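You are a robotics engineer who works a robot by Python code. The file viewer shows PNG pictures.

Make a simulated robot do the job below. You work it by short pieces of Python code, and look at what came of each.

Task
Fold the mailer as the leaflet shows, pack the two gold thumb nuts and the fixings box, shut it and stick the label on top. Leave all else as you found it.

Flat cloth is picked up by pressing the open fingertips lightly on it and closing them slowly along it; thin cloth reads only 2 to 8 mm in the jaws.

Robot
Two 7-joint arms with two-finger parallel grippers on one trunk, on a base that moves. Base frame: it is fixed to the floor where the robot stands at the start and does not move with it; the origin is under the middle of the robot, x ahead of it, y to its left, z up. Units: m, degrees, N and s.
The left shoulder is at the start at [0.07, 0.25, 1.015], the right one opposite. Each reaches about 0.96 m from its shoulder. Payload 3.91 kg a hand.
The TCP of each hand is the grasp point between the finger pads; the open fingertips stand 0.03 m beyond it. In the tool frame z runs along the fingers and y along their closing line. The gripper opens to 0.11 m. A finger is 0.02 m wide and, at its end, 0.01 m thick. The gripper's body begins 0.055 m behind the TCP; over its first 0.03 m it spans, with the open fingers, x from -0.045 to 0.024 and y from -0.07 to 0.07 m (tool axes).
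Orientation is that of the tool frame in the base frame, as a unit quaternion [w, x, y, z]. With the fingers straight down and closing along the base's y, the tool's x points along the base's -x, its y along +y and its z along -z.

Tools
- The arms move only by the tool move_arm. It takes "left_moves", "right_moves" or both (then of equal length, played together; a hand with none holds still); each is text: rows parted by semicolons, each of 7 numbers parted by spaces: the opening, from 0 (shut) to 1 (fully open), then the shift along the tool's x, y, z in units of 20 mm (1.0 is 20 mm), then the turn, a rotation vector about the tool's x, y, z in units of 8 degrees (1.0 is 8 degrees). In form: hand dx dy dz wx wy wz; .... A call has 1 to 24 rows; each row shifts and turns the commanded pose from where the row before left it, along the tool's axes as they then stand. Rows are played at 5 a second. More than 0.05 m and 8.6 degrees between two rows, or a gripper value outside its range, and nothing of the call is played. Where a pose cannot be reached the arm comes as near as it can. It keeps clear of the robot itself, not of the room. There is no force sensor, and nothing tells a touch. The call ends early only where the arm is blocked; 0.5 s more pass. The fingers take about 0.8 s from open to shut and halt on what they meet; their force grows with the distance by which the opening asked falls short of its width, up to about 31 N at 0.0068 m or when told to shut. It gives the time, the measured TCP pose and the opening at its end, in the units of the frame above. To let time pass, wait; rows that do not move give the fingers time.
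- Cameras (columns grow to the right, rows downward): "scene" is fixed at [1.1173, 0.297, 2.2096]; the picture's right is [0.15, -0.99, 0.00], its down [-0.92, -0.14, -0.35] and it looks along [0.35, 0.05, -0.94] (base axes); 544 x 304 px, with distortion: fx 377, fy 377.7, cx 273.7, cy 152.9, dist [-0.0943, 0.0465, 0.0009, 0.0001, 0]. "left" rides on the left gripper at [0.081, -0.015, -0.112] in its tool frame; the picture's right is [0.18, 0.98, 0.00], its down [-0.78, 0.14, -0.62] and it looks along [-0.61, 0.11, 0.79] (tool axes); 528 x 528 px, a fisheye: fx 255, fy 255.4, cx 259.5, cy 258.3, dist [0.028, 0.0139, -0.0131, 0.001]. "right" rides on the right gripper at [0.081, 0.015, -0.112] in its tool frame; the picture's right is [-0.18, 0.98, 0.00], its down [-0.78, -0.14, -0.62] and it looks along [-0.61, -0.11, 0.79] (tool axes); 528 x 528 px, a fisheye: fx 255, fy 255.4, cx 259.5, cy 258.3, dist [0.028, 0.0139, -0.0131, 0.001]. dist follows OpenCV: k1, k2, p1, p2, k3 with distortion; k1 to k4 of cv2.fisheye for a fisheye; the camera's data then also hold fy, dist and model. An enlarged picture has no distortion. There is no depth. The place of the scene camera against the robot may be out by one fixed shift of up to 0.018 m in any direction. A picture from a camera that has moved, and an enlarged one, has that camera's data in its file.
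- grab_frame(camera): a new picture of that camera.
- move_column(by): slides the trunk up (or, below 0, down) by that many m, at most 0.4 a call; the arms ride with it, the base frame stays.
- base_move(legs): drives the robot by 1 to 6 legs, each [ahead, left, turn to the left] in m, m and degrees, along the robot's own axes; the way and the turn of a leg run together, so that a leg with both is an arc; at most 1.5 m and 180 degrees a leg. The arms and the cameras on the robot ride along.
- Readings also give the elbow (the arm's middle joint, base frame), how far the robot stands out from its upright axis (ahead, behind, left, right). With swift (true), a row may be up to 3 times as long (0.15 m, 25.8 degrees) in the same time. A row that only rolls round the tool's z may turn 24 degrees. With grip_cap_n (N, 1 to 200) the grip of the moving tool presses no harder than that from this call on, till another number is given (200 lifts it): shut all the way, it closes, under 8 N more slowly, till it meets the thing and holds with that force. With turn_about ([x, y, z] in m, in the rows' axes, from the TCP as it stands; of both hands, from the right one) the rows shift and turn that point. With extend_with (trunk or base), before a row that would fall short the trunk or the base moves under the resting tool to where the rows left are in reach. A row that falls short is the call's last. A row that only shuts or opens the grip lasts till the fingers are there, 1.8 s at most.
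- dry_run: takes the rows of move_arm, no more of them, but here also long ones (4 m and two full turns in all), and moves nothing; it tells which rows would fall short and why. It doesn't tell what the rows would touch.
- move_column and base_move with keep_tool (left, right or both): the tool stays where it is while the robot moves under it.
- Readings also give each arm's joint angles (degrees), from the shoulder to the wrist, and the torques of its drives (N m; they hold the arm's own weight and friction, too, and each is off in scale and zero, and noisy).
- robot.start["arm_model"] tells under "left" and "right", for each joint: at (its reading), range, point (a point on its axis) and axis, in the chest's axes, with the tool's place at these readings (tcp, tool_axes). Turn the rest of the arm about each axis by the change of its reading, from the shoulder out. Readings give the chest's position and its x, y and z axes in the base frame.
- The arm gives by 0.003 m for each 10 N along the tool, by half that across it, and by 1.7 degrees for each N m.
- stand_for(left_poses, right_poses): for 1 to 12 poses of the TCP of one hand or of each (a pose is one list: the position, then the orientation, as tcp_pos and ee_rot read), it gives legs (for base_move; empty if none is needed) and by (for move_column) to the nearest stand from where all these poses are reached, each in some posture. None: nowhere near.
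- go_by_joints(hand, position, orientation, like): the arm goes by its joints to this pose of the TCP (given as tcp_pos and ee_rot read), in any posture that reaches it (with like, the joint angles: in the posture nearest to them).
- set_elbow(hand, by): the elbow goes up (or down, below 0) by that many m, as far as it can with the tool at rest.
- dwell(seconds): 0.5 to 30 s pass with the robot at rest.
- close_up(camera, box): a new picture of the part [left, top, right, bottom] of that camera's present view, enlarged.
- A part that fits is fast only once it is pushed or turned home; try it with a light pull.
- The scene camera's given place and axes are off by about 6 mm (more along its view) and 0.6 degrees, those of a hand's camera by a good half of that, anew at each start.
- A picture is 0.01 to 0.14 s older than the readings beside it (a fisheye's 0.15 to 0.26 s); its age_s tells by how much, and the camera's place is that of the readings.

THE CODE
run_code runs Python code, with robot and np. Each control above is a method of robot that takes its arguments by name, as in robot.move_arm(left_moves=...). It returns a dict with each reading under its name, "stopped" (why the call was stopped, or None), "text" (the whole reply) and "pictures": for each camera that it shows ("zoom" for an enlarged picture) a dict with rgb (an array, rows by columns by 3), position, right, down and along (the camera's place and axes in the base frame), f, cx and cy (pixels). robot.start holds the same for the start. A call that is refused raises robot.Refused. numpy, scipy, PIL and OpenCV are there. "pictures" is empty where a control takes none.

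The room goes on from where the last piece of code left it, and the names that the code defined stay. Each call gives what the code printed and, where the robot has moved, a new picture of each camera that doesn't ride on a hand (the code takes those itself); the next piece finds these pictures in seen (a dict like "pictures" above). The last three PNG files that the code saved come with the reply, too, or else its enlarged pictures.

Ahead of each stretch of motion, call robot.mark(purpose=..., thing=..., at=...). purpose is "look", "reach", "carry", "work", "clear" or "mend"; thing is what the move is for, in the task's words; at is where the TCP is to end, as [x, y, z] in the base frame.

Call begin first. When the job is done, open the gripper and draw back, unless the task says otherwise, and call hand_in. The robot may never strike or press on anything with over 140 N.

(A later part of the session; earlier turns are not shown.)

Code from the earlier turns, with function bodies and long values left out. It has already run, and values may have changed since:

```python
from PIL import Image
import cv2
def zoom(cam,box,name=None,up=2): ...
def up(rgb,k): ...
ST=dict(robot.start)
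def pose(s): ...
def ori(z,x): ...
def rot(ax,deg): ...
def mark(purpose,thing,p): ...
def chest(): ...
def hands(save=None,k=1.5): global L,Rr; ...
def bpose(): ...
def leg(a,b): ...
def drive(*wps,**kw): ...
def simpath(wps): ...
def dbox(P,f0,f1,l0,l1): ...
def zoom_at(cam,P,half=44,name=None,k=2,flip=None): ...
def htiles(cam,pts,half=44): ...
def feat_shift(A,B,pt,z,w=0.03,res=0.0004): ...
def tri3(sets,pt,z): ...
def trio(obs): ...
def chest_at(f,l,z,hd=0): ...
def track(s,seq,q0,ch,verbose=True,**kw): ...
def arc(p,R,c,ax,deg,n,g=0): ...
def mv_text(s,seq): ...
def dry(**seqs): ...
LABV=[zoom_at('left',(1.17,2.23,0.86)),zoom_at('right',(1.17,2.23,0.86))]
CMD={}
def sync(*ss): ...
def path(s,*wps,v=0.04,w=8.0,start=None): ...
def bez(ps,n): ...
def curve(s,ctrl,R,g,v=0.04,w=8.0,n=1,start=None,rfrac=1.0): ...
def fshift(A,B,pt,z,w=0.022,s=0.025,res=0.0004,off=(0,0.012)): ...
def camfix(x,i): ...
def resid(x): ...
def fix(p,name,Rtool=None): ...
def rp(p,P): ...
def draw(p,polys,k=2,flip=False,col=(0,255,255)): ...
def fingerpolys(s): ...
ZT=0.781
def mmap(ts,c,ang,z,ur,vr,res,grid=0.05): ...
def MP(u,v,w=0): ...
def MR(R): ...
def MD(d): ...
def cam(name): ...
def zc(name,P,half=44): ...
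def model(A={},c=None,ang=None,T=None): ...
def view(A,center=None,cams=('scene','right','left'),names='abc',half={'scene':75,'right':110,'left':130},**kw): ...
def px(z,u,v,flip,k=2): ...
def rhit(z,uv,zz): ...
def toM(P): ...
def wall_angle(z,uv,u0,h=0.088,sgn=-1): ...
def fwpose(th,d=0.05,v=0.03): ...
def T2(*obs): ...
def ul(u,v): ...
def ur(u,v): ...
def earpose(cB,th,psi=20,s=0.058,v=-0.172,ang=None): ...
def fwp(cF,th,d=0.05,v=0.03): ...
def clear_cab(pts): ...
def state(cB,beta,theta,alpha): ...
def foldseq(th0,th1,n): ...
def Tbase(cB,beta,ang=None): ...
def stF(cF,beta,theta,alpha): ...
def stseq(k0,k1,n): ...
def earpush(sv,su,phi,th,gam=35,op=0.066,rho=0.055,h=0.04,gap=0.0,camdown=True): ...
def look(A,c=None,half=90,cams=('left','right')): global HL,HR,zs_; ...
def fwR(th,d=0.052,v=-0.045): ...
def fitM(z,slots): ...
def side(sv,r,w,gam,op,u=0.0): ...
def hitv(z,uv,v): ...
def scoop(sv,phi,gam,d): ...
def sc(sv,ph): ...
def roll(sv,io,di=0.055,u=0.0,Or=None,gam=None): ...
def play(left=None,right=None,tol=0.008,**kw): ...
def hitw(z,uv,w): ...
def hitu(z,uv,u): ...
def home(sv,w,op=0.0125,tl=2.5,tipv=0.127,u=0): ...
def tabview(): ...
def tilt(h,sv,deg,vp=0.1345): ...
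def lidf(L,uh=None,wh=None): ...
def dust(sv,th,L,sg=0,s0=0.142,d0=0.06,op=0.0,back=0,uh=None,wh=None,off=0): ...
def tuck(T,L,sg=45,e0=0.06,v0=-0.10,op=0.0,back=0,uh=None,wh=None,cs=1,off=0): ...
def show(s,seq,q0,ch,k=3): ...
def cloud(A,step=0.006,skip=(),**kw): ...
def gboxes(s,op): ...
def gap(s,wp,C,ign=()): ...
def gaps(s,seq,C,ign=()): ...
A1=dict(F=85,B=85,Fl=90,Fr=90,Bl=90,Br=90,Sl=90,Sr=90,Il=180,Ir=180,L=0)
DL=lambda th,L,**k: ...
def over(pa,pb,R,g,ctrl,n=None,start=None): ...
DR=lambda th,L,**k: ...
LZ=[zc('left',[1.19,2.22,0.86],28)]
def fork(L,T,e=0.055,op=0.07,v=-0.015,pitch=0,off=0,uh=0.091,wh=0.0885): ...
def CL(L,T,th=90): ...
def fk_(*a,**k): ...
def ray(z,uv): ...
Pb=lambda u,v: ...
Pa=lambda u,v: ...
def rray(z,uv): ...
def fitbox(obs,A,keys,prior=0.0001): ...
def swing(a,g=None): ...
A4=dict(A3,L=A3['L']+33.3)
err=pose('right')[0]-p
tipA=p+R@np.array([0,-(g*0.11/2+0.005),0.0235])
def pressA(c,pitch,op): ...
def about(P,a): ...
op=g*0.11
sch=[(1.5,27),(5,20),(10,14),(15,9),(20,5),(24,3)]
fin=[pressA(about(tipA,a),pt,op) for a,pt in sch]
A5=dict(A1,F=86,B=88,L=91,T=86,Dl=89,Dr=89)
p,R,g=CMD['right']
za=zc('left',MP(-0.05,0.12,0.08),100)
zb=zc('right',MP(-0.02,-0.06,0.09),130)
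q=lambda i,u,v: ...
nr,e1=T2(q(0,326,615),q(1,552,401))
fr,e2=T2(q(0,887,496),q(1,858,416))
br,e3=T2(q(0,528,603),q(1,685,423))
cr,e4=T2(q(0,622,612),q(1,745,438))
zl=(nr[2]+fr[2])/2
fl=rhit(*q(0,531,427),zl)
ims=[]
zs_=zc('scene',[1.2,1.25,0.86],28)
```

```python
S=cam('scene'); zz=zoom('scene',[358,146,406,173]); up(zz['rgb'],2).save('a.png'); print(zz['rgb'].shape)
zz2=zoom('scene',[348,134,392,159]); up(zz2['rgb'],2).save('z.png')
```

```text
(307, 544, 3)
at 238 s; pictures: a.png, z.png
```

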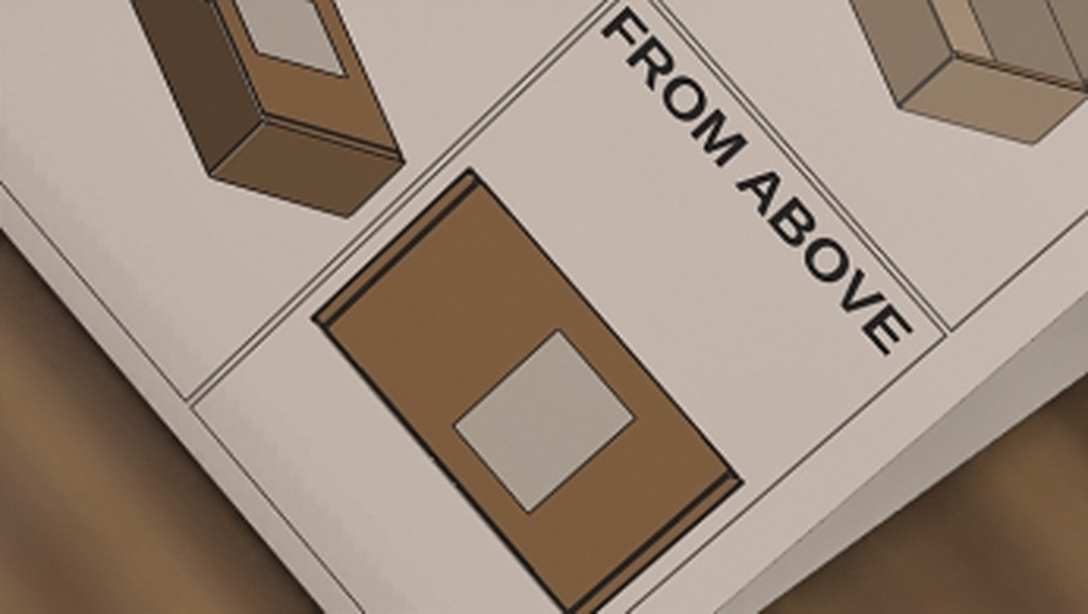

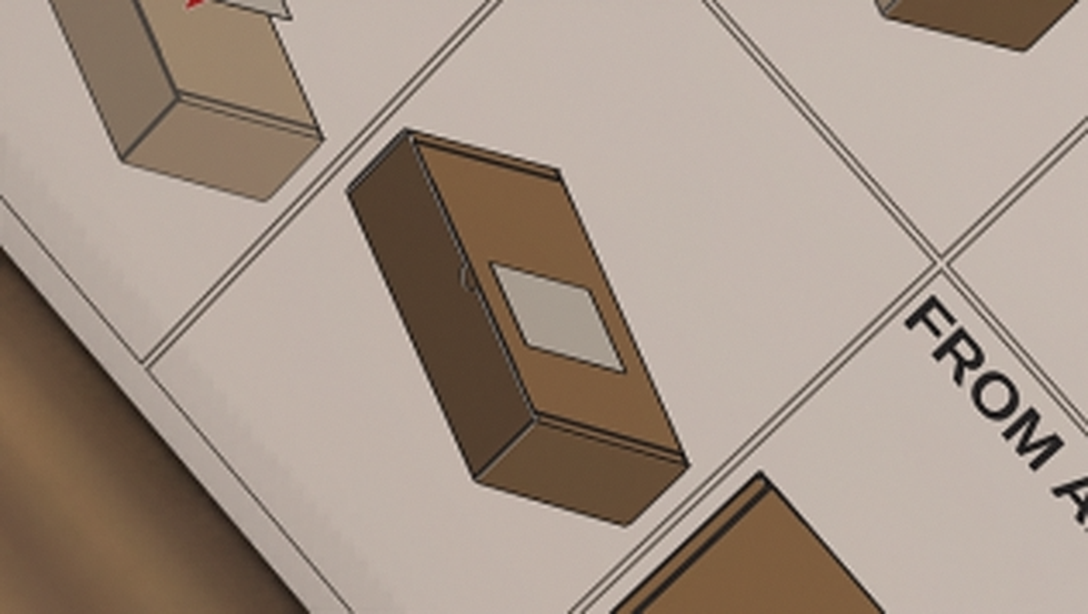

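```python
Hm=cv2.getPerspectiveTransform(np.float32([(471,169),(312,318),(577,622),(743,482)]),np.float32([(.088,.1345),(-.088,.1345),(-.088,-.1345),(.088,-.1345)]))
Lc=cv2.perspectiveTransform(np.float32([[(558,329),(635,417),(528,513),(454,426)]]),Hm)[0]; print(Lc.round(4),Lc.mean(0).round(4))
z=LABV[0][0] if isinstance(LABV[0],(tuple,list)) else LABV[0]
print('table edge',rhit(z,(400,203),ZT).round(3),rhit(z,(520,97),ZT).round(3))
def lab(tip,pitch,op,yaw=0):
    R=rot('z',yaw)@ori([np.cos(np.radians(pitch)),0,-np.sin(np.radians(pitch))],[0,-1,0]); return np.array(tip,float)-0.029*R[:,2],R,op/0.11
LT=np.array([1.1245+0.018,2.228,0.8565])
tg=lab(LT-[0.065,0,-0.004],3,0.03)
sl=curve('left',[[0.86,1.95,0.97],[0.96,2.17,0.93],tg[0]],tg[1],tg[2],v=0.04,w=8.4,rfrac=0.9)
q=show('left',sl+[lab(LT,3,0.02)],ST['left_joint angles'],chest(),2)
pp=lab([0.797,1.678,0.886],12,0)
s2=curve('left',[[1.02,2.2,0.9],[0.85,2.0,0.96],[0.76,1.75,0.95],pp[0]],pp[1],0,start=lab(LT,3,0))
show('left',s2,q,chest(),3)
dry(left=sl[1::2]+[lab(LT,3,0.02)]+s2[2::3]+[s2[-1]])
```

```text
[[ 0.0569  0.0197]
 [ 0.0572 -0.0565]
 [-0.0592 -0.058 ]
 [-0.0581  0.0178]] [-0.0008 -0.0193]
table edge [1.167 2.326 0.781] [1.088 2.323 0.781]
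   0 [-20.  22. -28. 118. -60. -25.  78.] e 0.000 elb [0.28 2.13 1.01] wr [0.59 1.94 0.99] cab 0.55
   2 [-16.  21. -20. 113. -53. -17.  90.] e 0.000 elb [0.3  2.13 1.  ] wr [0.65 1.99 0.98] cab 0.60
   4 [-13.  19. -12. 106. -45.  -9. 100.] e 0.000 elb [0.33 2.12 0.99] wr [0.69 2.04 0.97] cab 0.66
   6 [ -7.  19.  -7.  97. -37.  -2. 108.] e 0.000 elb [0.36 2.12 0.99] wr [0.73 2.09 0.95] cab 0.70
   8 [ -1.  19.  -3.  86. -28.   5. 117.] e 0.000 elb [0.4  2.13 0.99] wr [0.77 2.14 0.93] cab 0.70
   10 [  7.  20.  -2.  71. -21.  11. 125.] e 0.000 elb [0.46 2.14 1.  ] wr [0.81 2.19 0.9 ] cab 0.71
   12 [ 18.  20.  -3.  50. -19.  22. 127.] e 0.000 elb [0.53 2.14 1.02] wr [0.86 2.23 0.87] cab 0.71
   13 [ 35.  17.  -3.  24. -20.  31. 122.] e 0.000 elb [0.63 2.12 1.06] wr [0.92 2.23 0.87] cab 0.71
   0 [ 23.  19.  -4.  46. -19.  20. 126.] e 0.000 elb [0.56 2.13 1.03] wr [0.89 2.21 0.88] cab 0.71
   3 [  5.  18.  -4.  78. -19.   4. 127.] e 0.000 elb [0.45 2.12 0.99] wr [0.81 2.14 0.92] cab 0.70
   6 [ -6.  11.  -5.  96. -23.  -6. 123.] e 0.000 elb [0.37 2.07 0.97] wr [0.74 2.05 0.94] cab 0.66
   9 [-15.  -1.  -7. 106. -31. -10. 118.] e 0.000 elb [0.31 1.99 0.98] wr [0.68 1.96 0.96] cab 0.57
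   12 [-25. -17. -11. 108. -41.  -6. 112.] e 0.000 elb [0.26 1.88 1.01] wr [0.63 1.85 0.97] cab 0.46
   15 [-25. -14. -28. 102. -97. -21. 166.] e 0.000 elb [0.25 1.89 1.01] wr [0.59 1.75 0.96] cab 0.36
   17 [-14.  -7. -46.  91. -90. -44. 172.] e 0.003 elb [0.32 1.93 0.98] wr [0.58 1.68 0.93] cab 0.29
every row is in reach
at 238 s; pictures: scene
```

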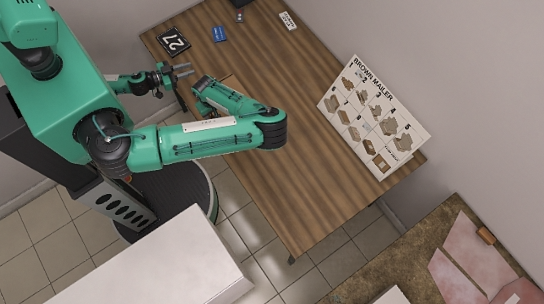

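```python
RD0=MR(ori([0,0,-1],[0,-1,0]))
sr=curve('right',[[0.79,1.66,0.97],[0.87,1.61,0.975]],RD0,0.0,n=6)
mark('reach','label',tg[0])
ok=play(left=sl,right=sr)
A5=dict(A1,F=86,B=89,L=92,T=86,Dl=89,Dr=89)
LP=np.array([nr,fr,fr+[0,0.076,0],nr+[0,0.076,0],nr])
za=zc('left',LT,70)
Image.fromarray(draw(za,[LP]+fingerpolys('left'),1.6,True)).save('z.png')
look(A5,MP(0,0,0.06),90)
```

```text
left at [1.0478 2.2276 0.8665] err mm [-0.8 -0.4  4.5] deg [-0.1 -0.2  0. ] w 0.0294 elb [0.52 2.14 1.01] q [17, 20, -2, 53, -19, 20, 128]
  right at [0.8681 1.6102 0.9739] err mm [-1.9  0.2 -1.1] deg [ 0.1 -0.1  0.2] w 0.0 elb [0.77 1.31 1.35] q [89, 34, -120, 105, 80, -60, -14]
at 242 s; pictures: scene, z.png, a.png, h.png
```

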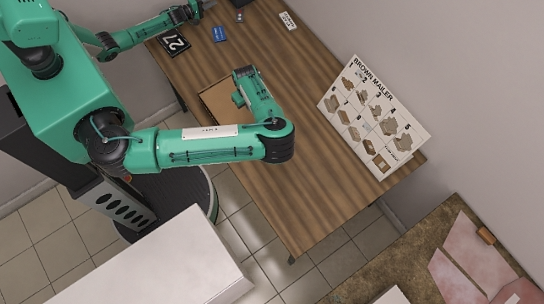

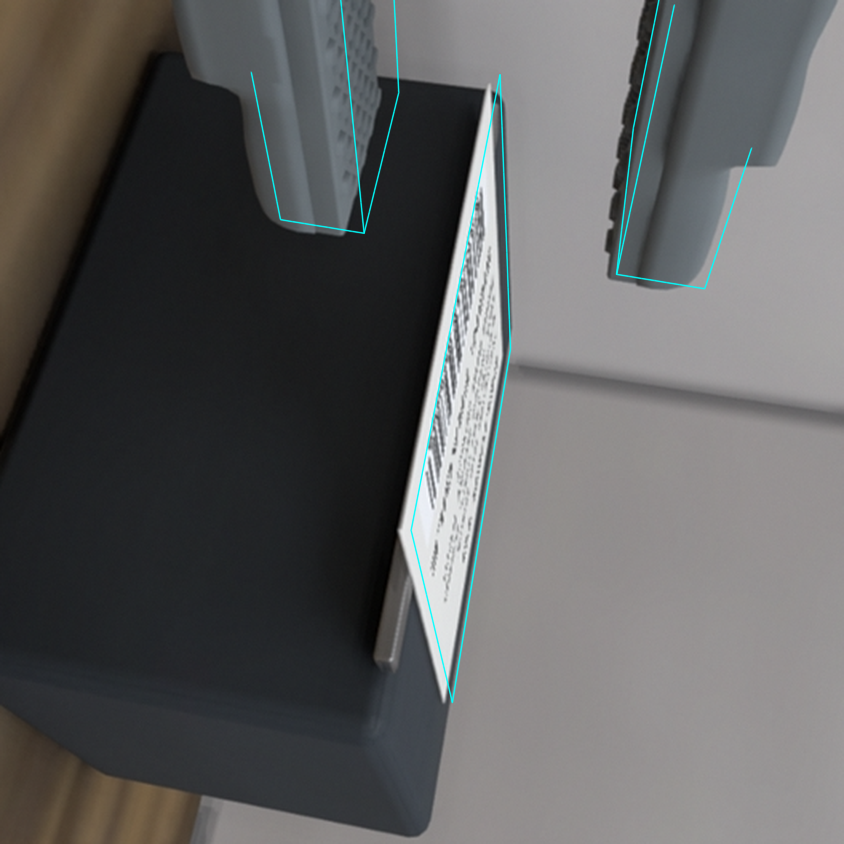

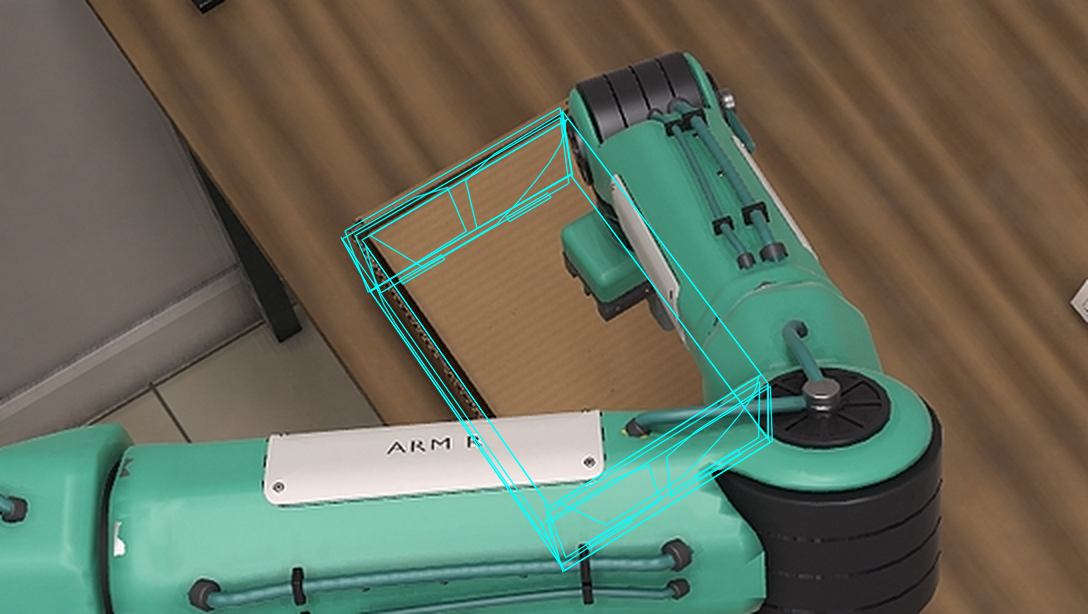

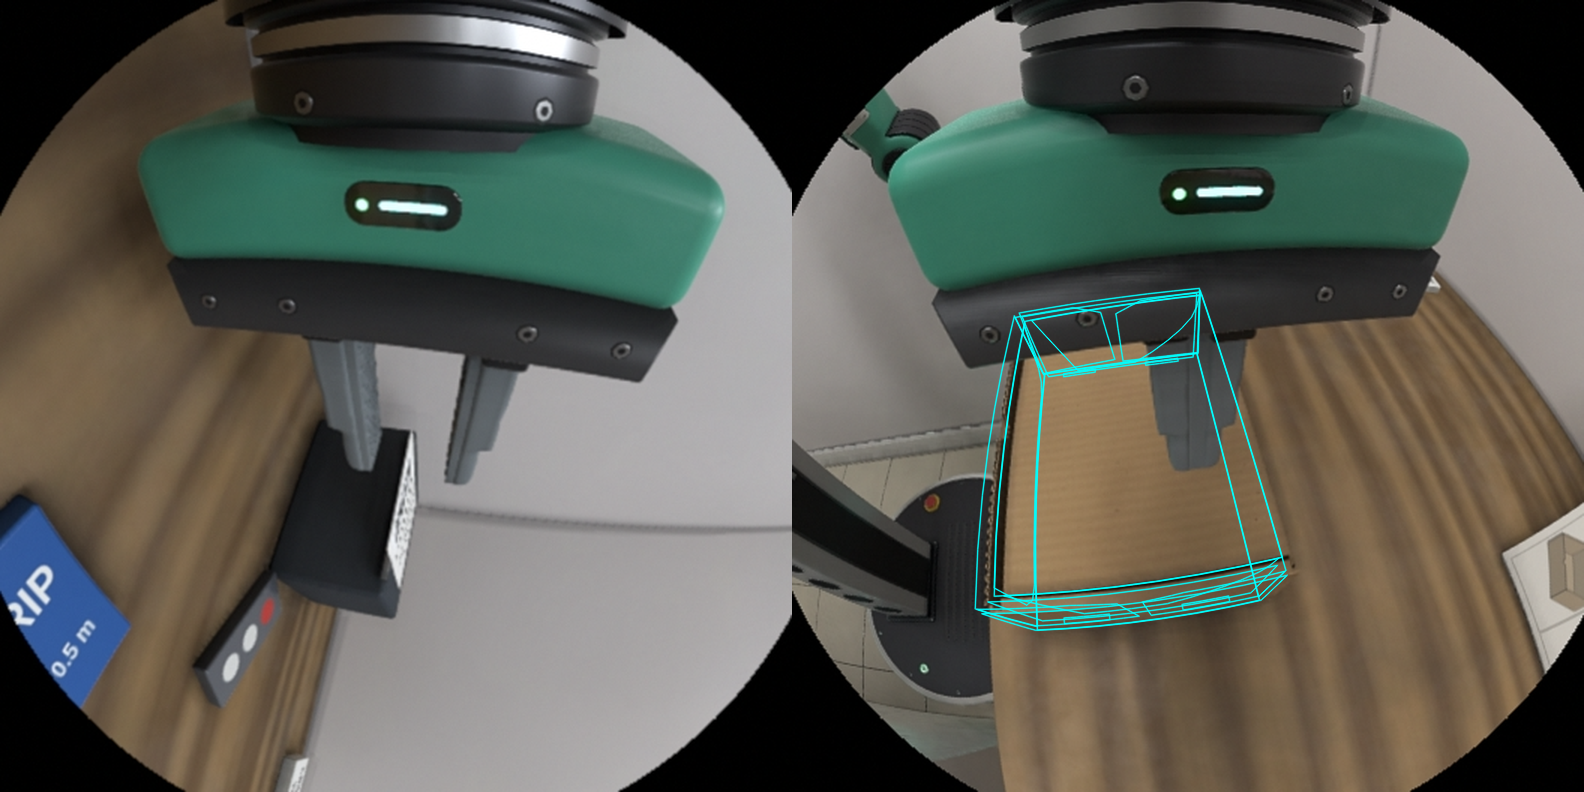

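```python
qa=lambda u,v:(za,px(za,u,v,True,1.6))
print(T2(q_(0,326,615),qa(399,531)) if False else T2((LZ[0],px(LZ[0],326,615,True,2)),qa(399,531)),T2((LZ[1],px(LZ[1],146,319,True,2)),qa(489,87)),T2((LZ[0],px(LZ[0],528,603,True,2)),qa(386,663)))
BL=np.array([0.0005,0.0,-0.003])
def lb(*a,**k):
    p,R,g=lab(*a,**k); return p+BL,R,g
mark('reach','label',lab(LT,3,0)[0])
ok=play(left=path('left',lb(LT-[0.025,0,-0.001],3,0.022),lb(LT,3,0.018),v=0.025))
za=zc('left',LT,60)
Image.fromarray(draw(za,[LP]+fingerpolys('left'),1.6,True)).save('z.png')
p,R=pose('left'); print('tip',(p+0.029*R[:,2]).round(4))
hands('h.png')
```

```text
(array([1.12427992, 2.19929319, 0.85578497]), 0.0010959212307000625) (array([1.10397542, 2.25870229, 0.85756344]), 0.0001447342131397408) (array([1.147968  , 2.18793521, 0.85484067]), 0.0015041128215228879)
  left at [1.1153 2.2281 0.8573] err mm [1.2 0.1 2.3] deg [-0.1 -0.4 -0.1] w 0.0183 elb [0.62 2.13 1.06] q [33, 17, -3, 28, -19, 30, 122]
tip [1.1443 2.2281 0.856 ]
at 244 s; pictures: scene, z.png, h.png
```

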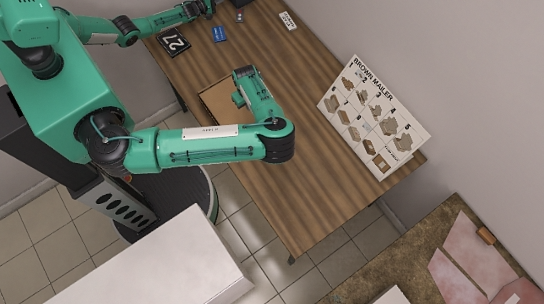

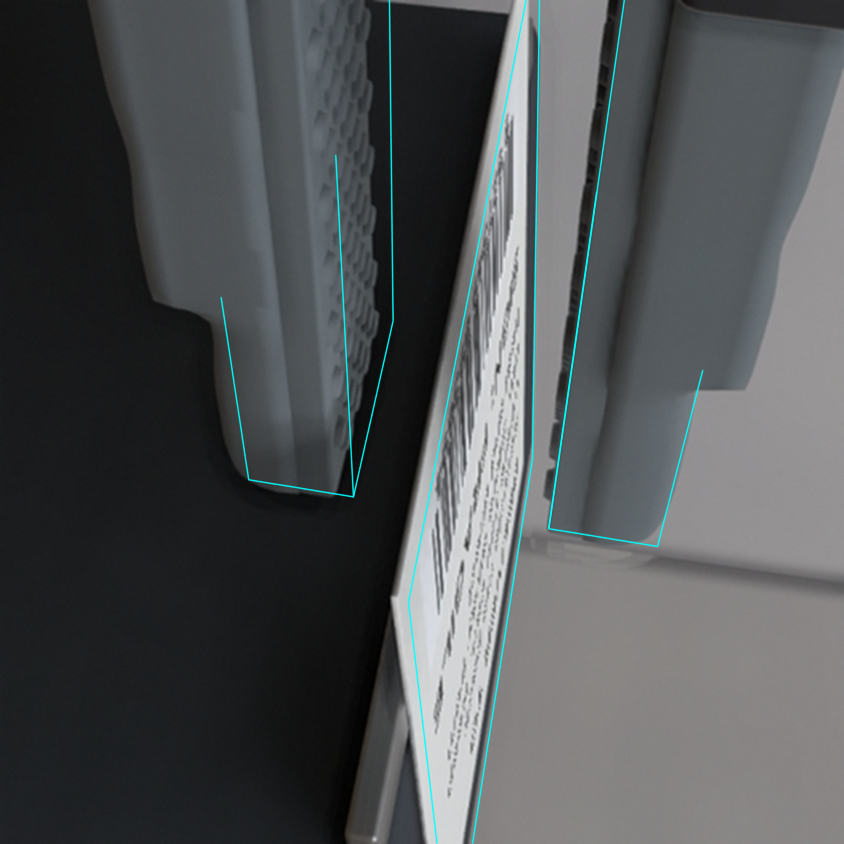

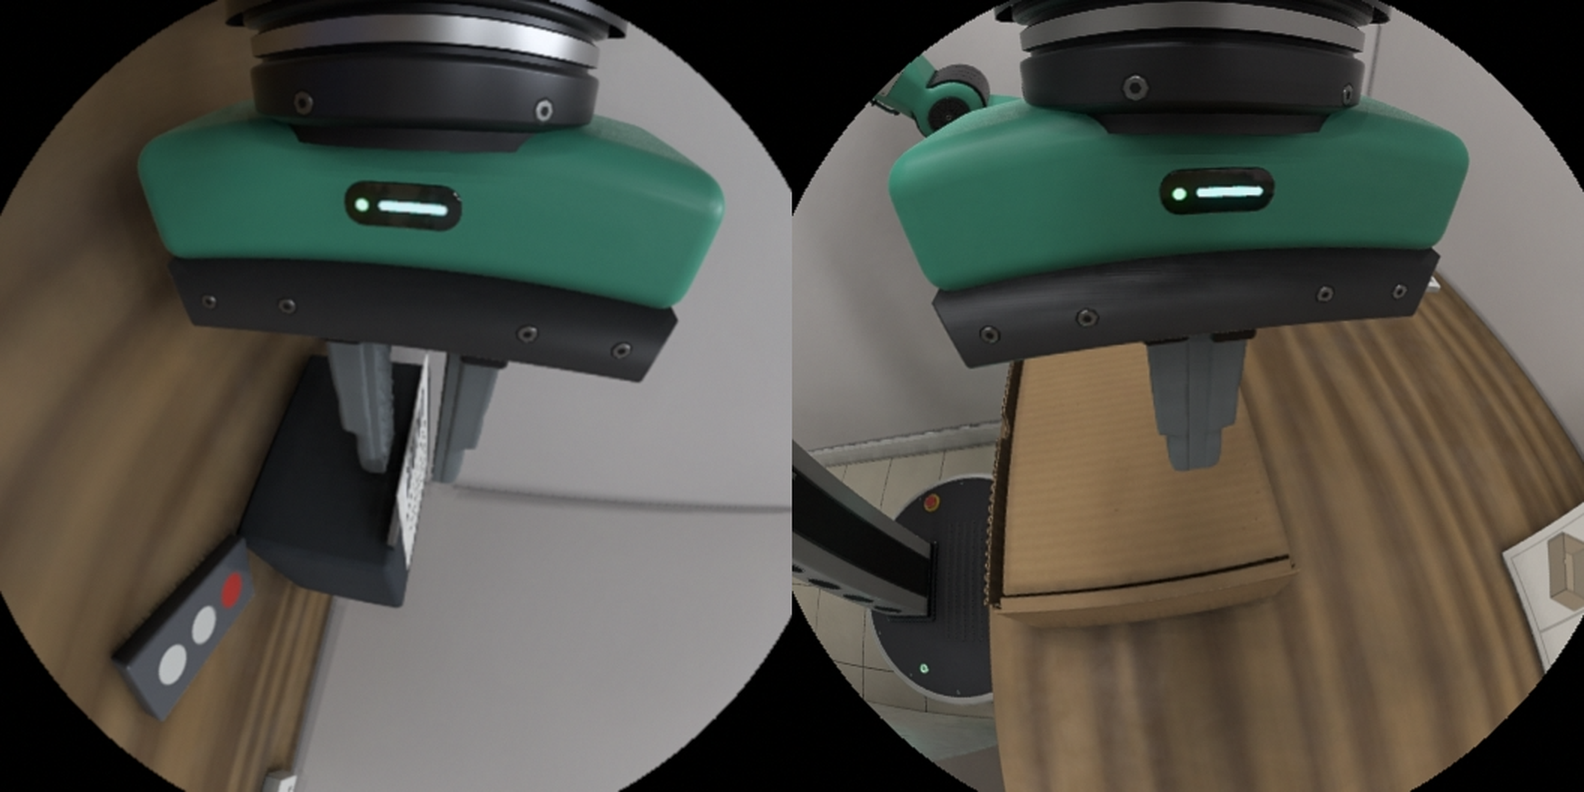

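```python
p,R,_=CMD['left']
ok=play(left=[(p+[0,0,0.0005],R,0.0)])
tip0=p+0.029*R[:,2]
mark('carry','label',lab(tip0+[-0.05,-0.005,0.028],-2,0)[0])
ok=play(left=[lab(tip0+[-0.006,0,0.004],1,0),lab(tip0+[-0.02,0,0.013],-1,0),lab(tip0+[-0.05,-0.005,0.028],-2,0)])
p,R=pose('left'); za=zc('left',p+0.06*R[:,2],100)
Image.fromarray(draw(za,[LP]+fingerpolys('left'),1.6,True)).save('z.png')
hands('h.png')
```

```text
left at [1.115  2.2285 0.8572] err mm [1.  0.5 1.7] deg [ 0.1 -0.9 -0.1] w 0.0 elb [0.62 2.13 1.05] q [33, 17, -3, 27, -19, 31, 122]
  left at [1.065  2.2228 0.8824] err mm [ 1.  -0.2  1.9] deg [ 0.   0.1 -0.1] w 0.0 elb [0.54 2.13 1.01] q [20, 18, 1, 50, -21, 26, 125]
at 247 s; pictures: scene, z.png, h.png
```

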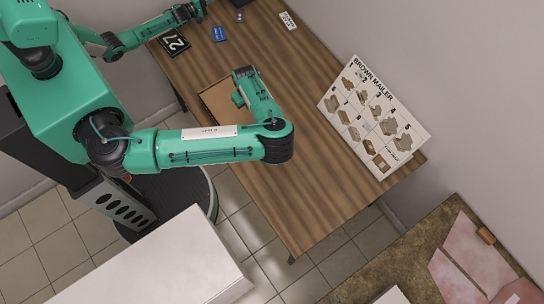

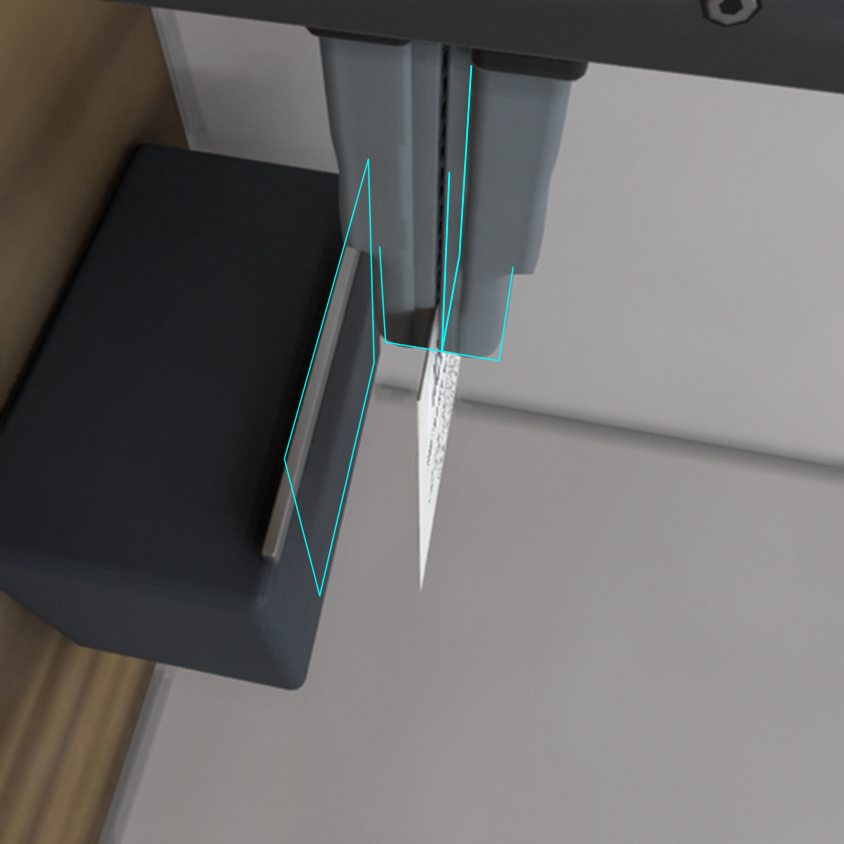

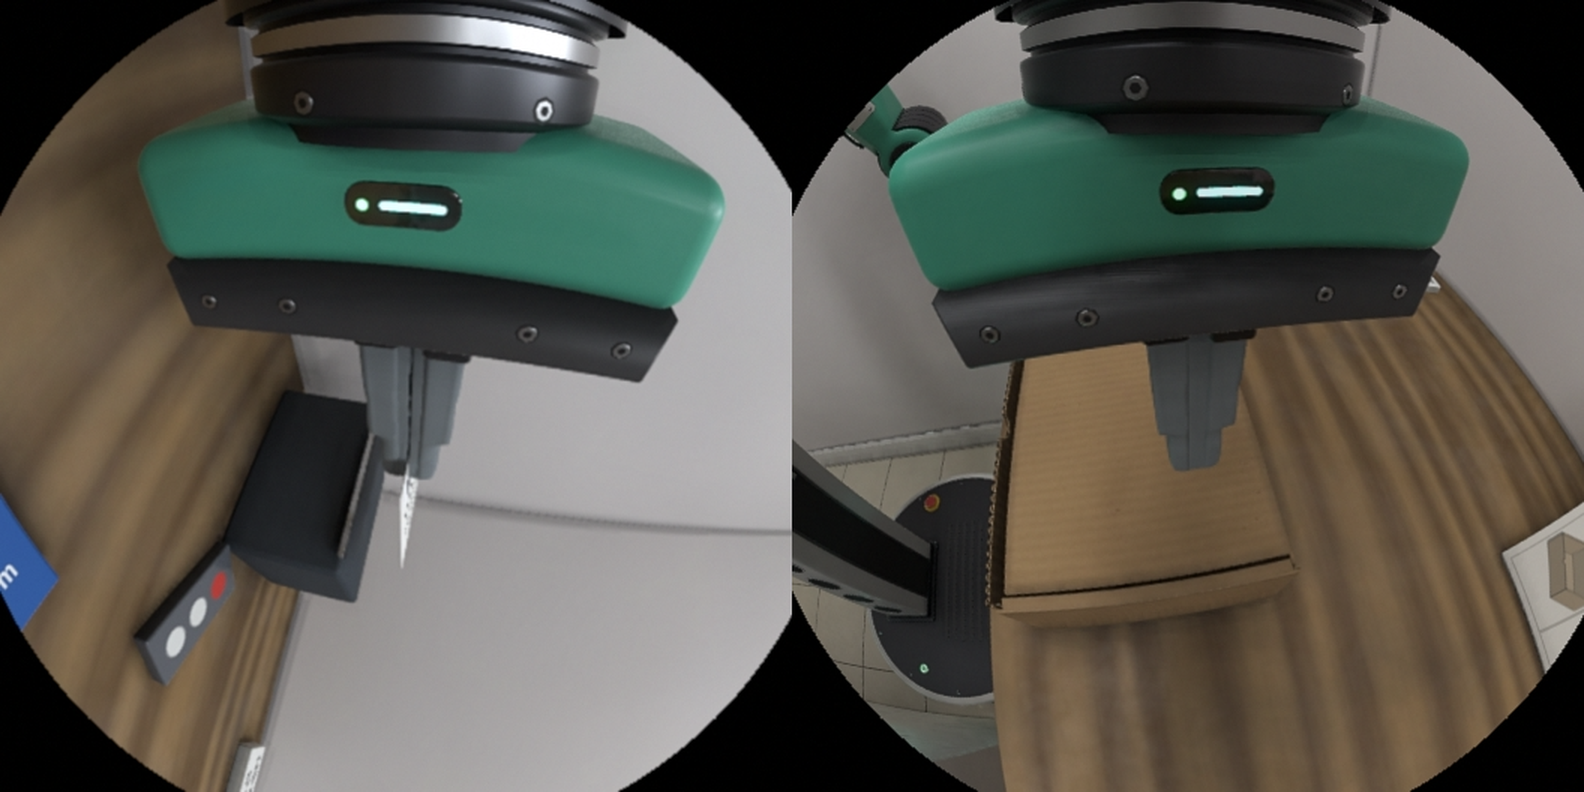

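```python
zb=zc('right',MP(0.0,-0.10,0.09),110); zs_=zc('scene',MP(0,0.06,0.088),45)
Image.fromarray(draw(zb,[],2,True)).save('z.png'); up(zs_['rgb'],2).save('a.png')
# label in the tool frame
p,R=pose('left'); 
for uv in((418,401),(421,590)):
    o,d=rray(za,px(za,*uv,True,1.6)); print('cam-plane hit',(R.T@(o-p)).round(4),(R.T@d).round(4))
pp=lab([0.80,1.672,0.905],9,0)
for name,ctrl,mid in(('a',[[1.0,2.12,0.93],[0.93,1.85,0.95],[0.80,1.70,0.94]],-8),('b',[[0.98,2.15,0.92],[0.82,1.95,0.95],[0.77,1.76,0.94]],-14)):
    s2=curve('left',ctrl+[pp[0]],pp[1],0,v=0.04); n=len(s2)
    s2=[(w[0],lab([0,0,0],np.interp(i+1,[0,n*0.35,n*0.7,n],[-2,mid,mid,9]),0)[1],0) for i,w in enumerate(s2)]
    print(name); show('left',s2,ST['left_joint angles'],chest(),2)
```

```text
cam-plane hit [ 0.0829 -0.0093 -0.1122] [-0.405   0.0756  0.9112]
cam-plane hit [ 0.0829 -0.0093 -0.1122] [-0.233   0.0411  0.9716]
a
   0 [ 15.  15.   3.  58. -21.  22. 124.] e 0.000 elb [0.51 2.11 1.  ] wr [0.86 2.19 0.88] cab 0.69
   2 [  8.   8.   4.  72. -22.  17. 120.] e 0.000 elb [0.47 2.06 0.98] wr [0.83 2.12 0.89] cab 0.66
   4 [  2.   0.   5.  80. -25.  16. 115.] e 0.000 elb [0.43 2.   0.97] wr [0.8  2.05 0.9 ] cab 0.60
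   6 [ -3.  -8.   4.  86. -27.  16. 109.] e 0.000 elb [0.4  1.94 0.97] wr [0.76 1.97 0.9 ] cab 0.54
   8 [ -8. -17.   2.  90. -30.  17. 103.] e 0.000 elb [0.37 1.88 0.98] wr [0.73 1.9  0.91] cab 0.48
   10 [-14. -23.  -3.  91. -24.  20.  90.] e 0.000 elb [0.34 1.84 1.  ] wr [0.69 1.83 0.91] cab 0.44
   12 [-20. -23. -14.  93.  12.  16.  52.] e 0.000 elb [0.3  1.83 1.01] wr [0.65 1.76 0.93] cab 0.38
   14 [-24. -23. -25.  93.  47.  20.  16.] e 0.000 elb [0.27 1.83 1.03] wr [0.61 1.7  0.94] cab 0.31
   15 [-26. -23. -29.  91.  54.  24.   8.] e 0.000 elb [0.26 1.83 1.03] wr [0.58 1.67 0.94] cab 0.28
b
   0 [ 14.  15.   3.  58. -21.  24. 124.] e 0.000 elb [0.51 2.11 1.  ] wr [0.85 2.2  0.88] cab 0.69
   2 [  5.  10.   6.  72. -21.  23. 120.] e 0.000 elb [0.45 2.07 0.98] wr [0.8  2.14 0.88] cab 0.66
   4 [ -2.   2.   8.  81. -22.  25. 115.] e 0.000 elb [0.4  2.02 0.97] wr [0.76 2.08 0.88] cab 0.62
   6 [ -9.  -5.   7.  88. -24.  26. 110.] e 0.000 elb [0.36 1.97 0.97] wr [0.72 2.02 0.88] cab 0.57
   8 [-15. -12.   4.  94. -26.  27. 105.] e 0.000 elb [0.32 1.92 0.98] wr [0.68 1.96 0.89] cab 0.52
   10 [-20. -19.   1.  95. -28.  30. 100.] e 0.000 elb [0.29 1.86 1.  ] wr [0.64 1.89 0.89] cab 0.47
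   12 [-26. -23.  -7.  97. -21.  26.  87.] e 0.000 elb [0.26 1.84 1.03] wr [0.61 1.82 0.9 ] cab 0.42
   14 [-28. -23. -18.  96.  12.  19.  50.] e 0.000 elb [0.25 1.83 1.04] wr [0.59 1.75 0.93] cab 0.35
   16 [-26. -23. -29.  91.  54.  24.   8.] e 0.000 elb [0.26 1.83 1.03] wr [0.58 1.67 0.94] cab 0.28
at 247 s; pictures: z.png, a.png
```

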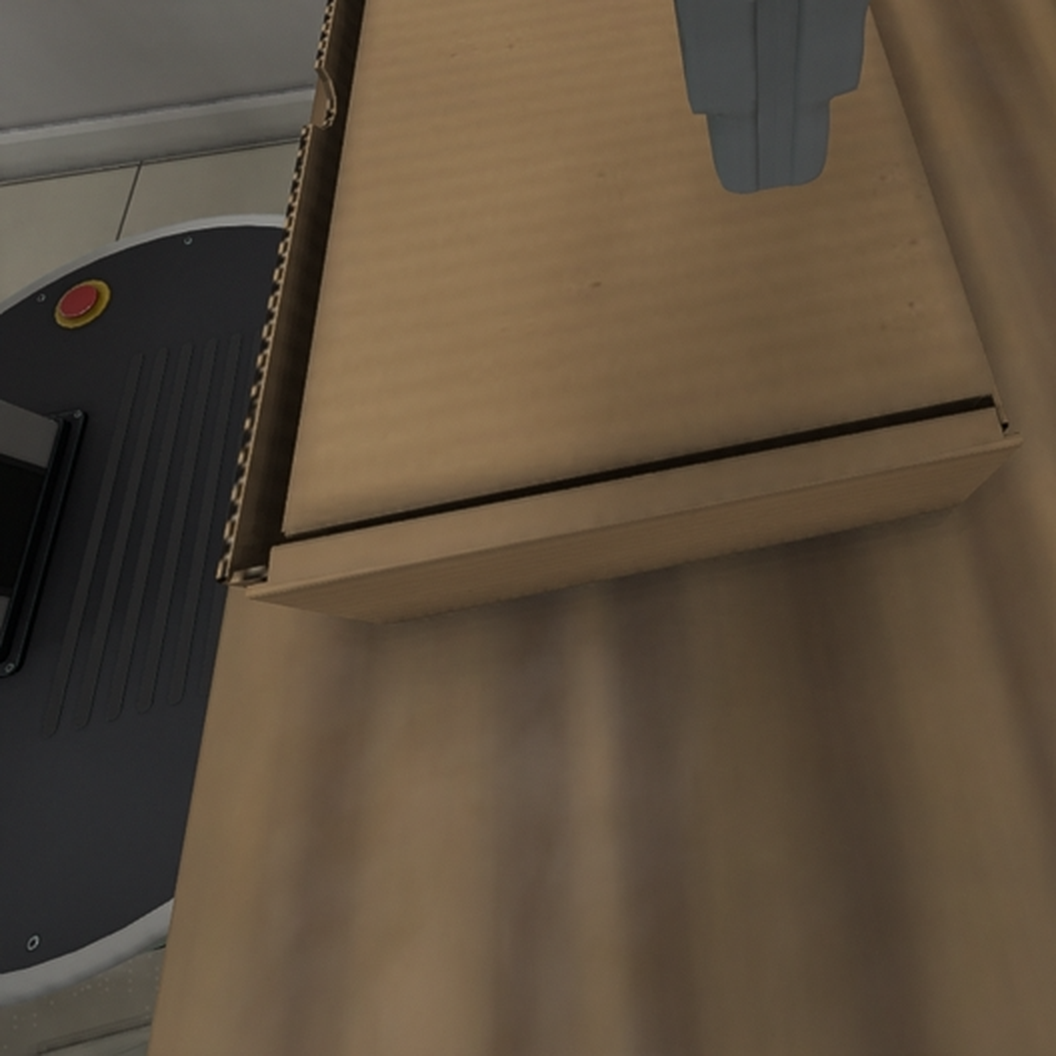

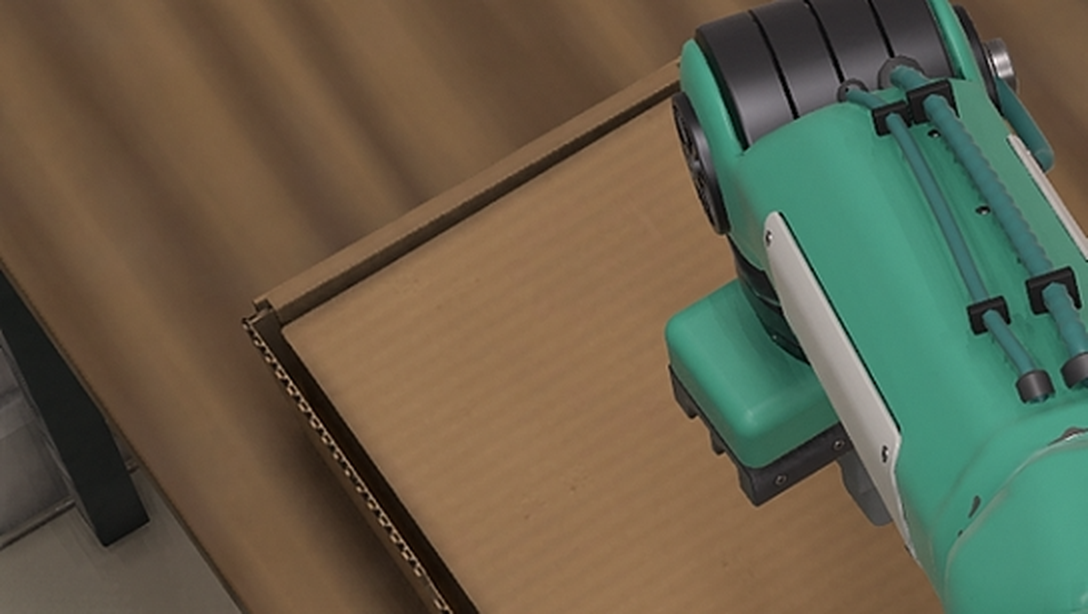

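```python
hb=lambda u,v,z:rhit(zb,px(zb,u,v,True,2),z)
FRc=hb(283,531,0.867); BRc=hb(993,397,0.871); Fm=hb(366,0,0.867); Bm=hb(872,15,0.871); FLc=rhit(zs_,px(zs_,283,326,False,2),0.868)
print(FRc.round(4),BRc.round(4),Fm.round(4),Bm.round(4),FLc.round(4))
print('yaw',np.degrees(np.arctan2(*(BRc-FRc)[1::-1])),np.degrees(np.arctan2(*(Fm-FRc)[1::-1]))-90,np.degrees(np.arctan2(*(Bm-BRc)[1::-1]))-90,np.degrees(np.arctan2(*(FLc-FRc)[1::-1]))-90)
print('side wall',hb(247,592,0.871).round(4),hb(1022,440,0.871).round(4),rhit(zs_,px(zs_,254,301,False,2),0.871).round(4),'front wall',hb(220,578,0.87).round(4),rhit(zs_,px(zs_,246,322,False,2),0.87).round(4))
LC=(FLc+BRc)/2; print('lid centre',LC.round(4))
```

```text
[0.7509 1.578  0.867 ] [0.9184 1.5762 0.871 ] [0.7516 1.7398 0.867 ] [0.9202 1.6999 0.871 ] [0.7526 1.8217 0.868 ]
yaw -0.631987339144369 -0.24746087812722806 -0.8290414933916992 -0.39503455636032925
side wall [0.7472 1.5666 0.871 ] [0.9219 1.5657 0.871 ] [0.7489 1.8341 0.871 ] front wall [0.7404 1.5705 0.87  ] [0.7426 1.8291 0.87  ]
lid centre [0.8355 1.6989 0.8695]
at 247 s; pictures: none, as the robot has not moved
```

```python
MC=np.array([0.8345,1.6998]); MA=-0.5
A5=dict(A1,F=86,B=89.5,L=92,T=86,Dl=89,Dr=89); C5=cloud(A5)
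FE=MP(0.0558,-0.0195,0); FE[2]=0.8712
def labfar(P,pitch,op=0):
    R=lab([0,0,0],pitch,0,MA)[1]; return P-R@np.array([-0.010,0,0.1216]),R,op/0.11
pp=labfar(FE+[0,0,0.010],11)
s2=curve('left',[[0.97,2.15,0.915],[0.78,2.0,0.95],[0.755,1.78,0.945],pp[0]],pp[1],0,v=0.04); n=len(s2)
s2=[(w[0],lab([0,0,0],np.interp(i+1,[0,n*0.35,n*0.7,n],[-2,-7,-6,11]),0,MA*(i+1)/n)[1],0) for i,w in enumerate(s2)]
gaps('left',s2,C5); print('label low',[round(float((w[0]+w[1]@[0,0,0.1216])[2]),3) for w in s2]); print(pp[0])
dry(left=s2)
```

```text
left 0:254 cam/Sl | 1:230 cam/Sl | 2:204 cam/Sl | 3:178 cam/Sl | 4:150 cam/Sl | 5:122 cam/Sl | 6:94 cam/Sl | 7:68 cam/Sl | 8:50 cam/Sl | 9:52 cam/F | 10:36 body2/Sl | 11:5 body/Fl | 12:15 body/F | 13:25 body/F | 14:32 body/F | 15:29 fin+1/F | 16:19 fin+1/L
label low [0.896, 0.907, 0.916, 0.924, 0.932, 0.938, 0.942, 0.945, 0.947, 0.948, 0.948, 0.947, 0.937, 0.927, 0.914, 0.899, 0.881]
[0.77067912 1.67085583 0.90440237]
every row is in reach
at 247 s; pictures: scene
```

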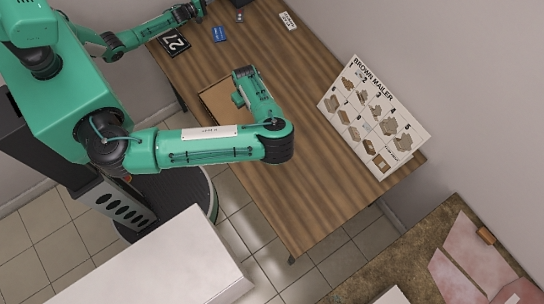

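```python
s2=curve('left',[[0.94,2.16,0.915],[0.74,2.03,0.965],[0.745,1.79,0.962],pp[0]],pp[1],0,v=0.04); n=len(s2)
s2=[(w[0],lab([0,0,0],np.interp(i+1,[0,n*0.35,n*0.65,n],[-2,-7,-6,11]),0,MA*(i+1)/n)[1],0) for i,w in enumerate(s2)]
gaps('left',s2,C5); assert min(gap('left',w,C5)[0] for w in s2)>0.017
mark('carry','label',pp[0])
ok=play(left=s2)
def labpoly():
    p,R=pose('left'); return np.array([p+R@np.array(c) for c in[(0.028,0,0.009),(0.028,0,0.1216),(-0.048,0,0.1216),(-0.048,0,0.009),(0.028,0,0.009)]])
TG=np.array([MP(u,v,0.0875) for u,v in[(-.0568,-.0575),(.0558,-.0575),(.0558,.0185),(-.0568,.0185),(-.0568,-.0575)]])
def lablook():
    global za,zb,zs_
    m=[labpoly(),{'p':TG,'c':(255,0,255)}]
    za=zc('left',MP(-0.02,-0.02,0.09),110); zb=zc('right',MP(0,-0.03,0.09),100); zs_=zc('scene',MP(0,0.0,0.088),55)
    Image.fromarray(np.hstack([draw(p,m,1.5,True) for p in(za,zb)])).save('z.png'); Image.fromarray(draw(zs_,m,2)).save('a.png')
lablook()
```

```text
left 0:260 cam/Sl | 1:241 cam/Sl | 2:220 cam/Sl | 3:198 cam/Sl | 4:174 cam/Sl | 5:148 cam/Sl | 6:123 cam/Sl | 7:98 cam/Sl | 8:80 cam/Sl | 9:72 cam/F | 10:71 body2/Sl | 11:40 body/Sl | 12:27 body/F | 13:35 body/F | 14:39 body/F | 15:40 fin+1/F | 16:31 fin+1/F | 17:19 fin+1/L
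  left at [0.7718 1.6703 0.9059] err mm [ 1.1 -0.6  1.5] deg [-0.2 -0.3  0.1] w 0.0 elb [0.31 1.93 0.98] q [-15, -8, -46, 92, 86, 42, -7]
at 253 s; pictures: scene, z.png, a.png
```

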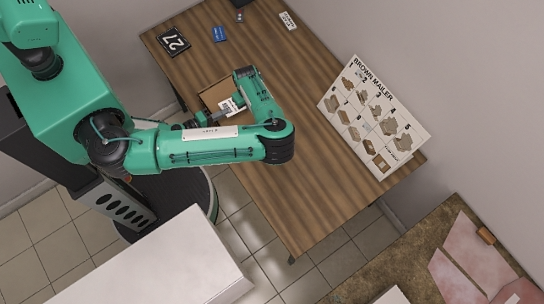

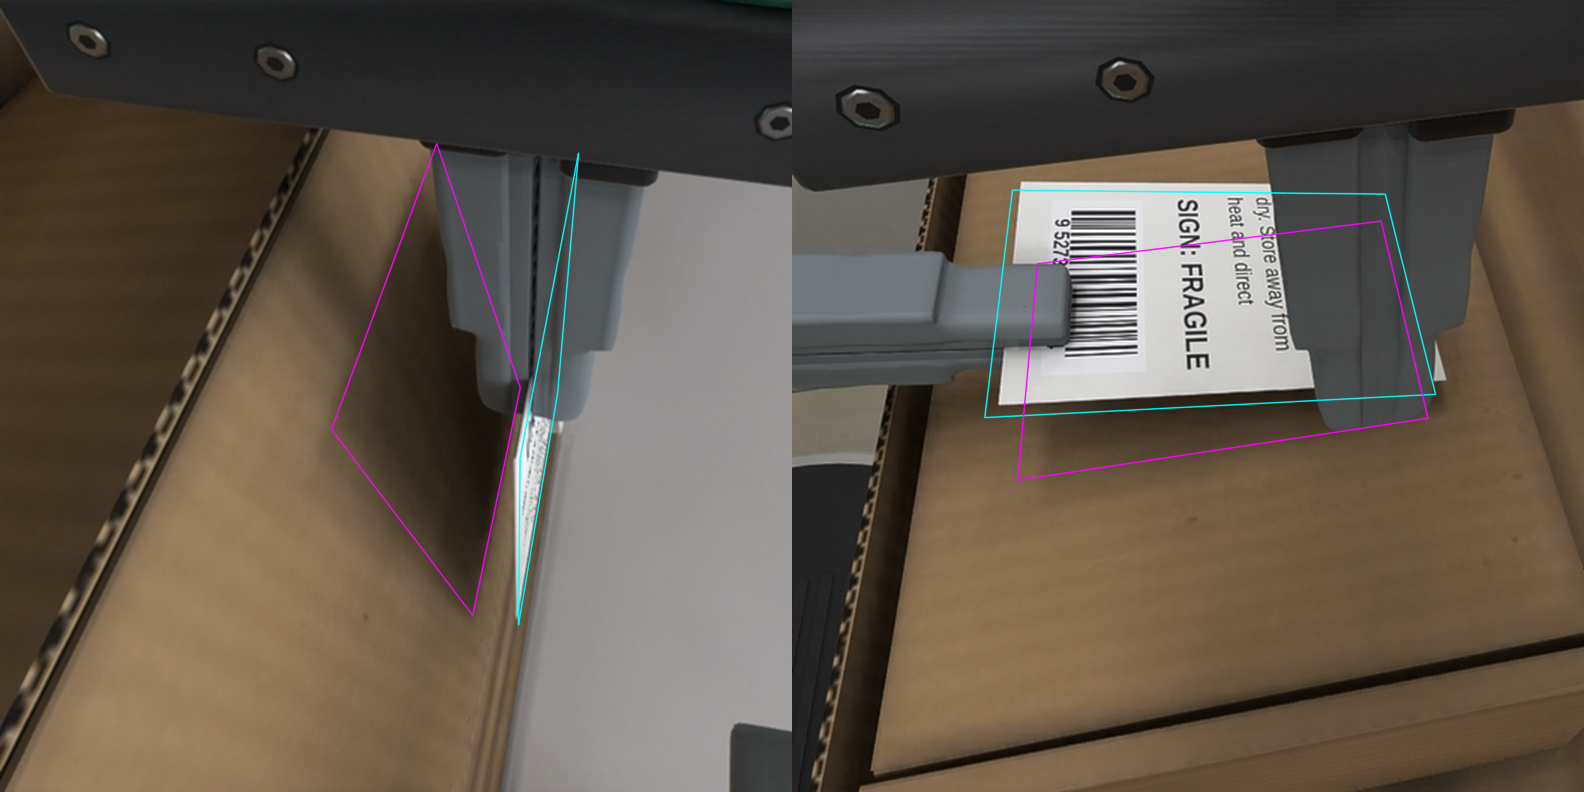

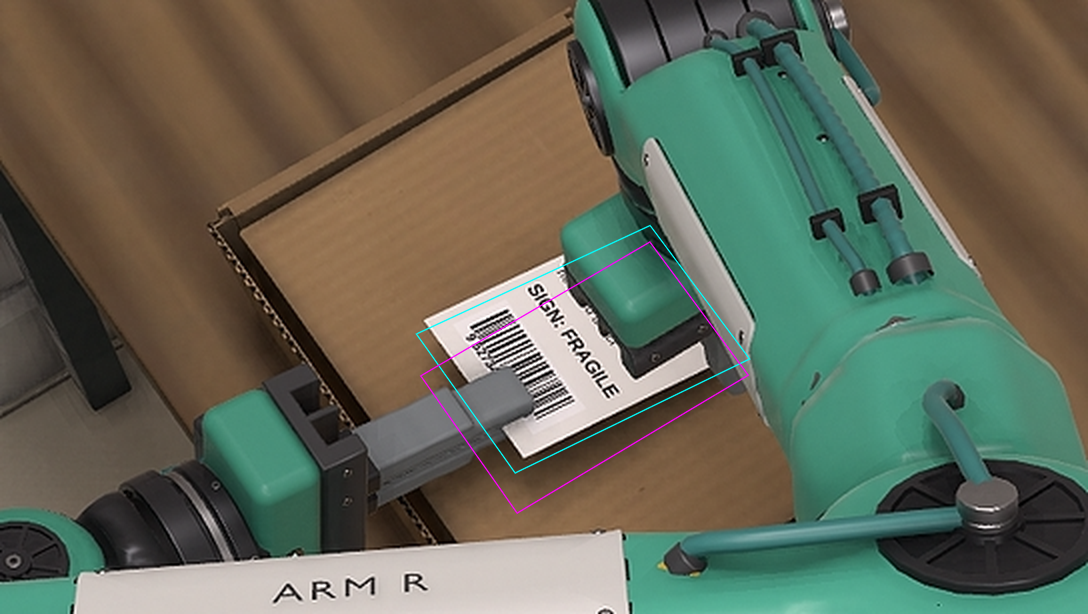

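```python
s_=lambda u,v:(zs_,px(zs_,u,v,False,2)); r_=lambda u,v:(zb,px(zb,u-792,v,True,1.5)); l_=lambda u,v:(za,px(za,u,v,True,1.5))
LPm=labpoly()
for nm,ob,i in(('near-left',[s_(424,319),r_(1021,182)],3),('near-right',[s_(524,458),r_(999,405)],0),('near-right3',[s_(524,458),r_(999,405),l_(515,459)],0),('near-right rl',[r_(999,405),l_(515,459)],0),('far-right',[r_(1446,381),l_(518,622)],1)):
    P,e=T2(*ob); print(nm,P.round(4),round(e,4),((P-LPm[i])*1000).round(1))
```

```text
near-left [0.7854 1.7184 0.908 ] 0.0015 [4.5 0.2 3.9]
near-right [0.7858 1.642  0.91  ] 0.0006 [ 5.4 -0.2  5.7]
near-right3 [0.7853 1.6448 0.9036] 0.002 [ 4.8  2.6 -0.7]
near-right rl [0.7836 1.6443 0.9033] 0.0012 [ 3.2  2.1 -1. ]
far-right [0.895  1.6439 0.883 ] 0.0011 [ 3.9  2.5 -0.5]
at 253 s; pictures: none, as the robot has not moved
```

```python
cor=np.array([-0.005,-0.0015,-0.0008])
sl=[labfar(FE+cor+[0,0,0.004],10),labfar(FE+cor,9.5)]
PR=np.array([FE[0]+0.0005,FE[1]-0.0005,0.8995])
sr=curve('right',[[0.885,1.67,0.96],PR+[0,0,0.012]],RD0,0,v=0.035)+[(PR,RD0,0)]
mark('work','label',PR)
ok=play(left=sl,right=sr)
lablook()
```

```text
left at [0.7655 1.6699 0.8922] err mm [0.4 0.6 1.7] deg [ 0.1 -0.2  0. ] w 0.0 elb [0.32 1.93 0.98] q [-14, -7, -47, 89, 83, 44, -2]
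  right at [0.8905 1.6789 0.9009] err mm [-0.1 -0.4  1.4] deg [-0.2 -0.3  0.2] w 0.0 elb [0.8  1.39 1.3 ] q [81, 21, -120, 90, 80, -57, -13]
at 254 s; pictures: scene, z.png, a.png
```

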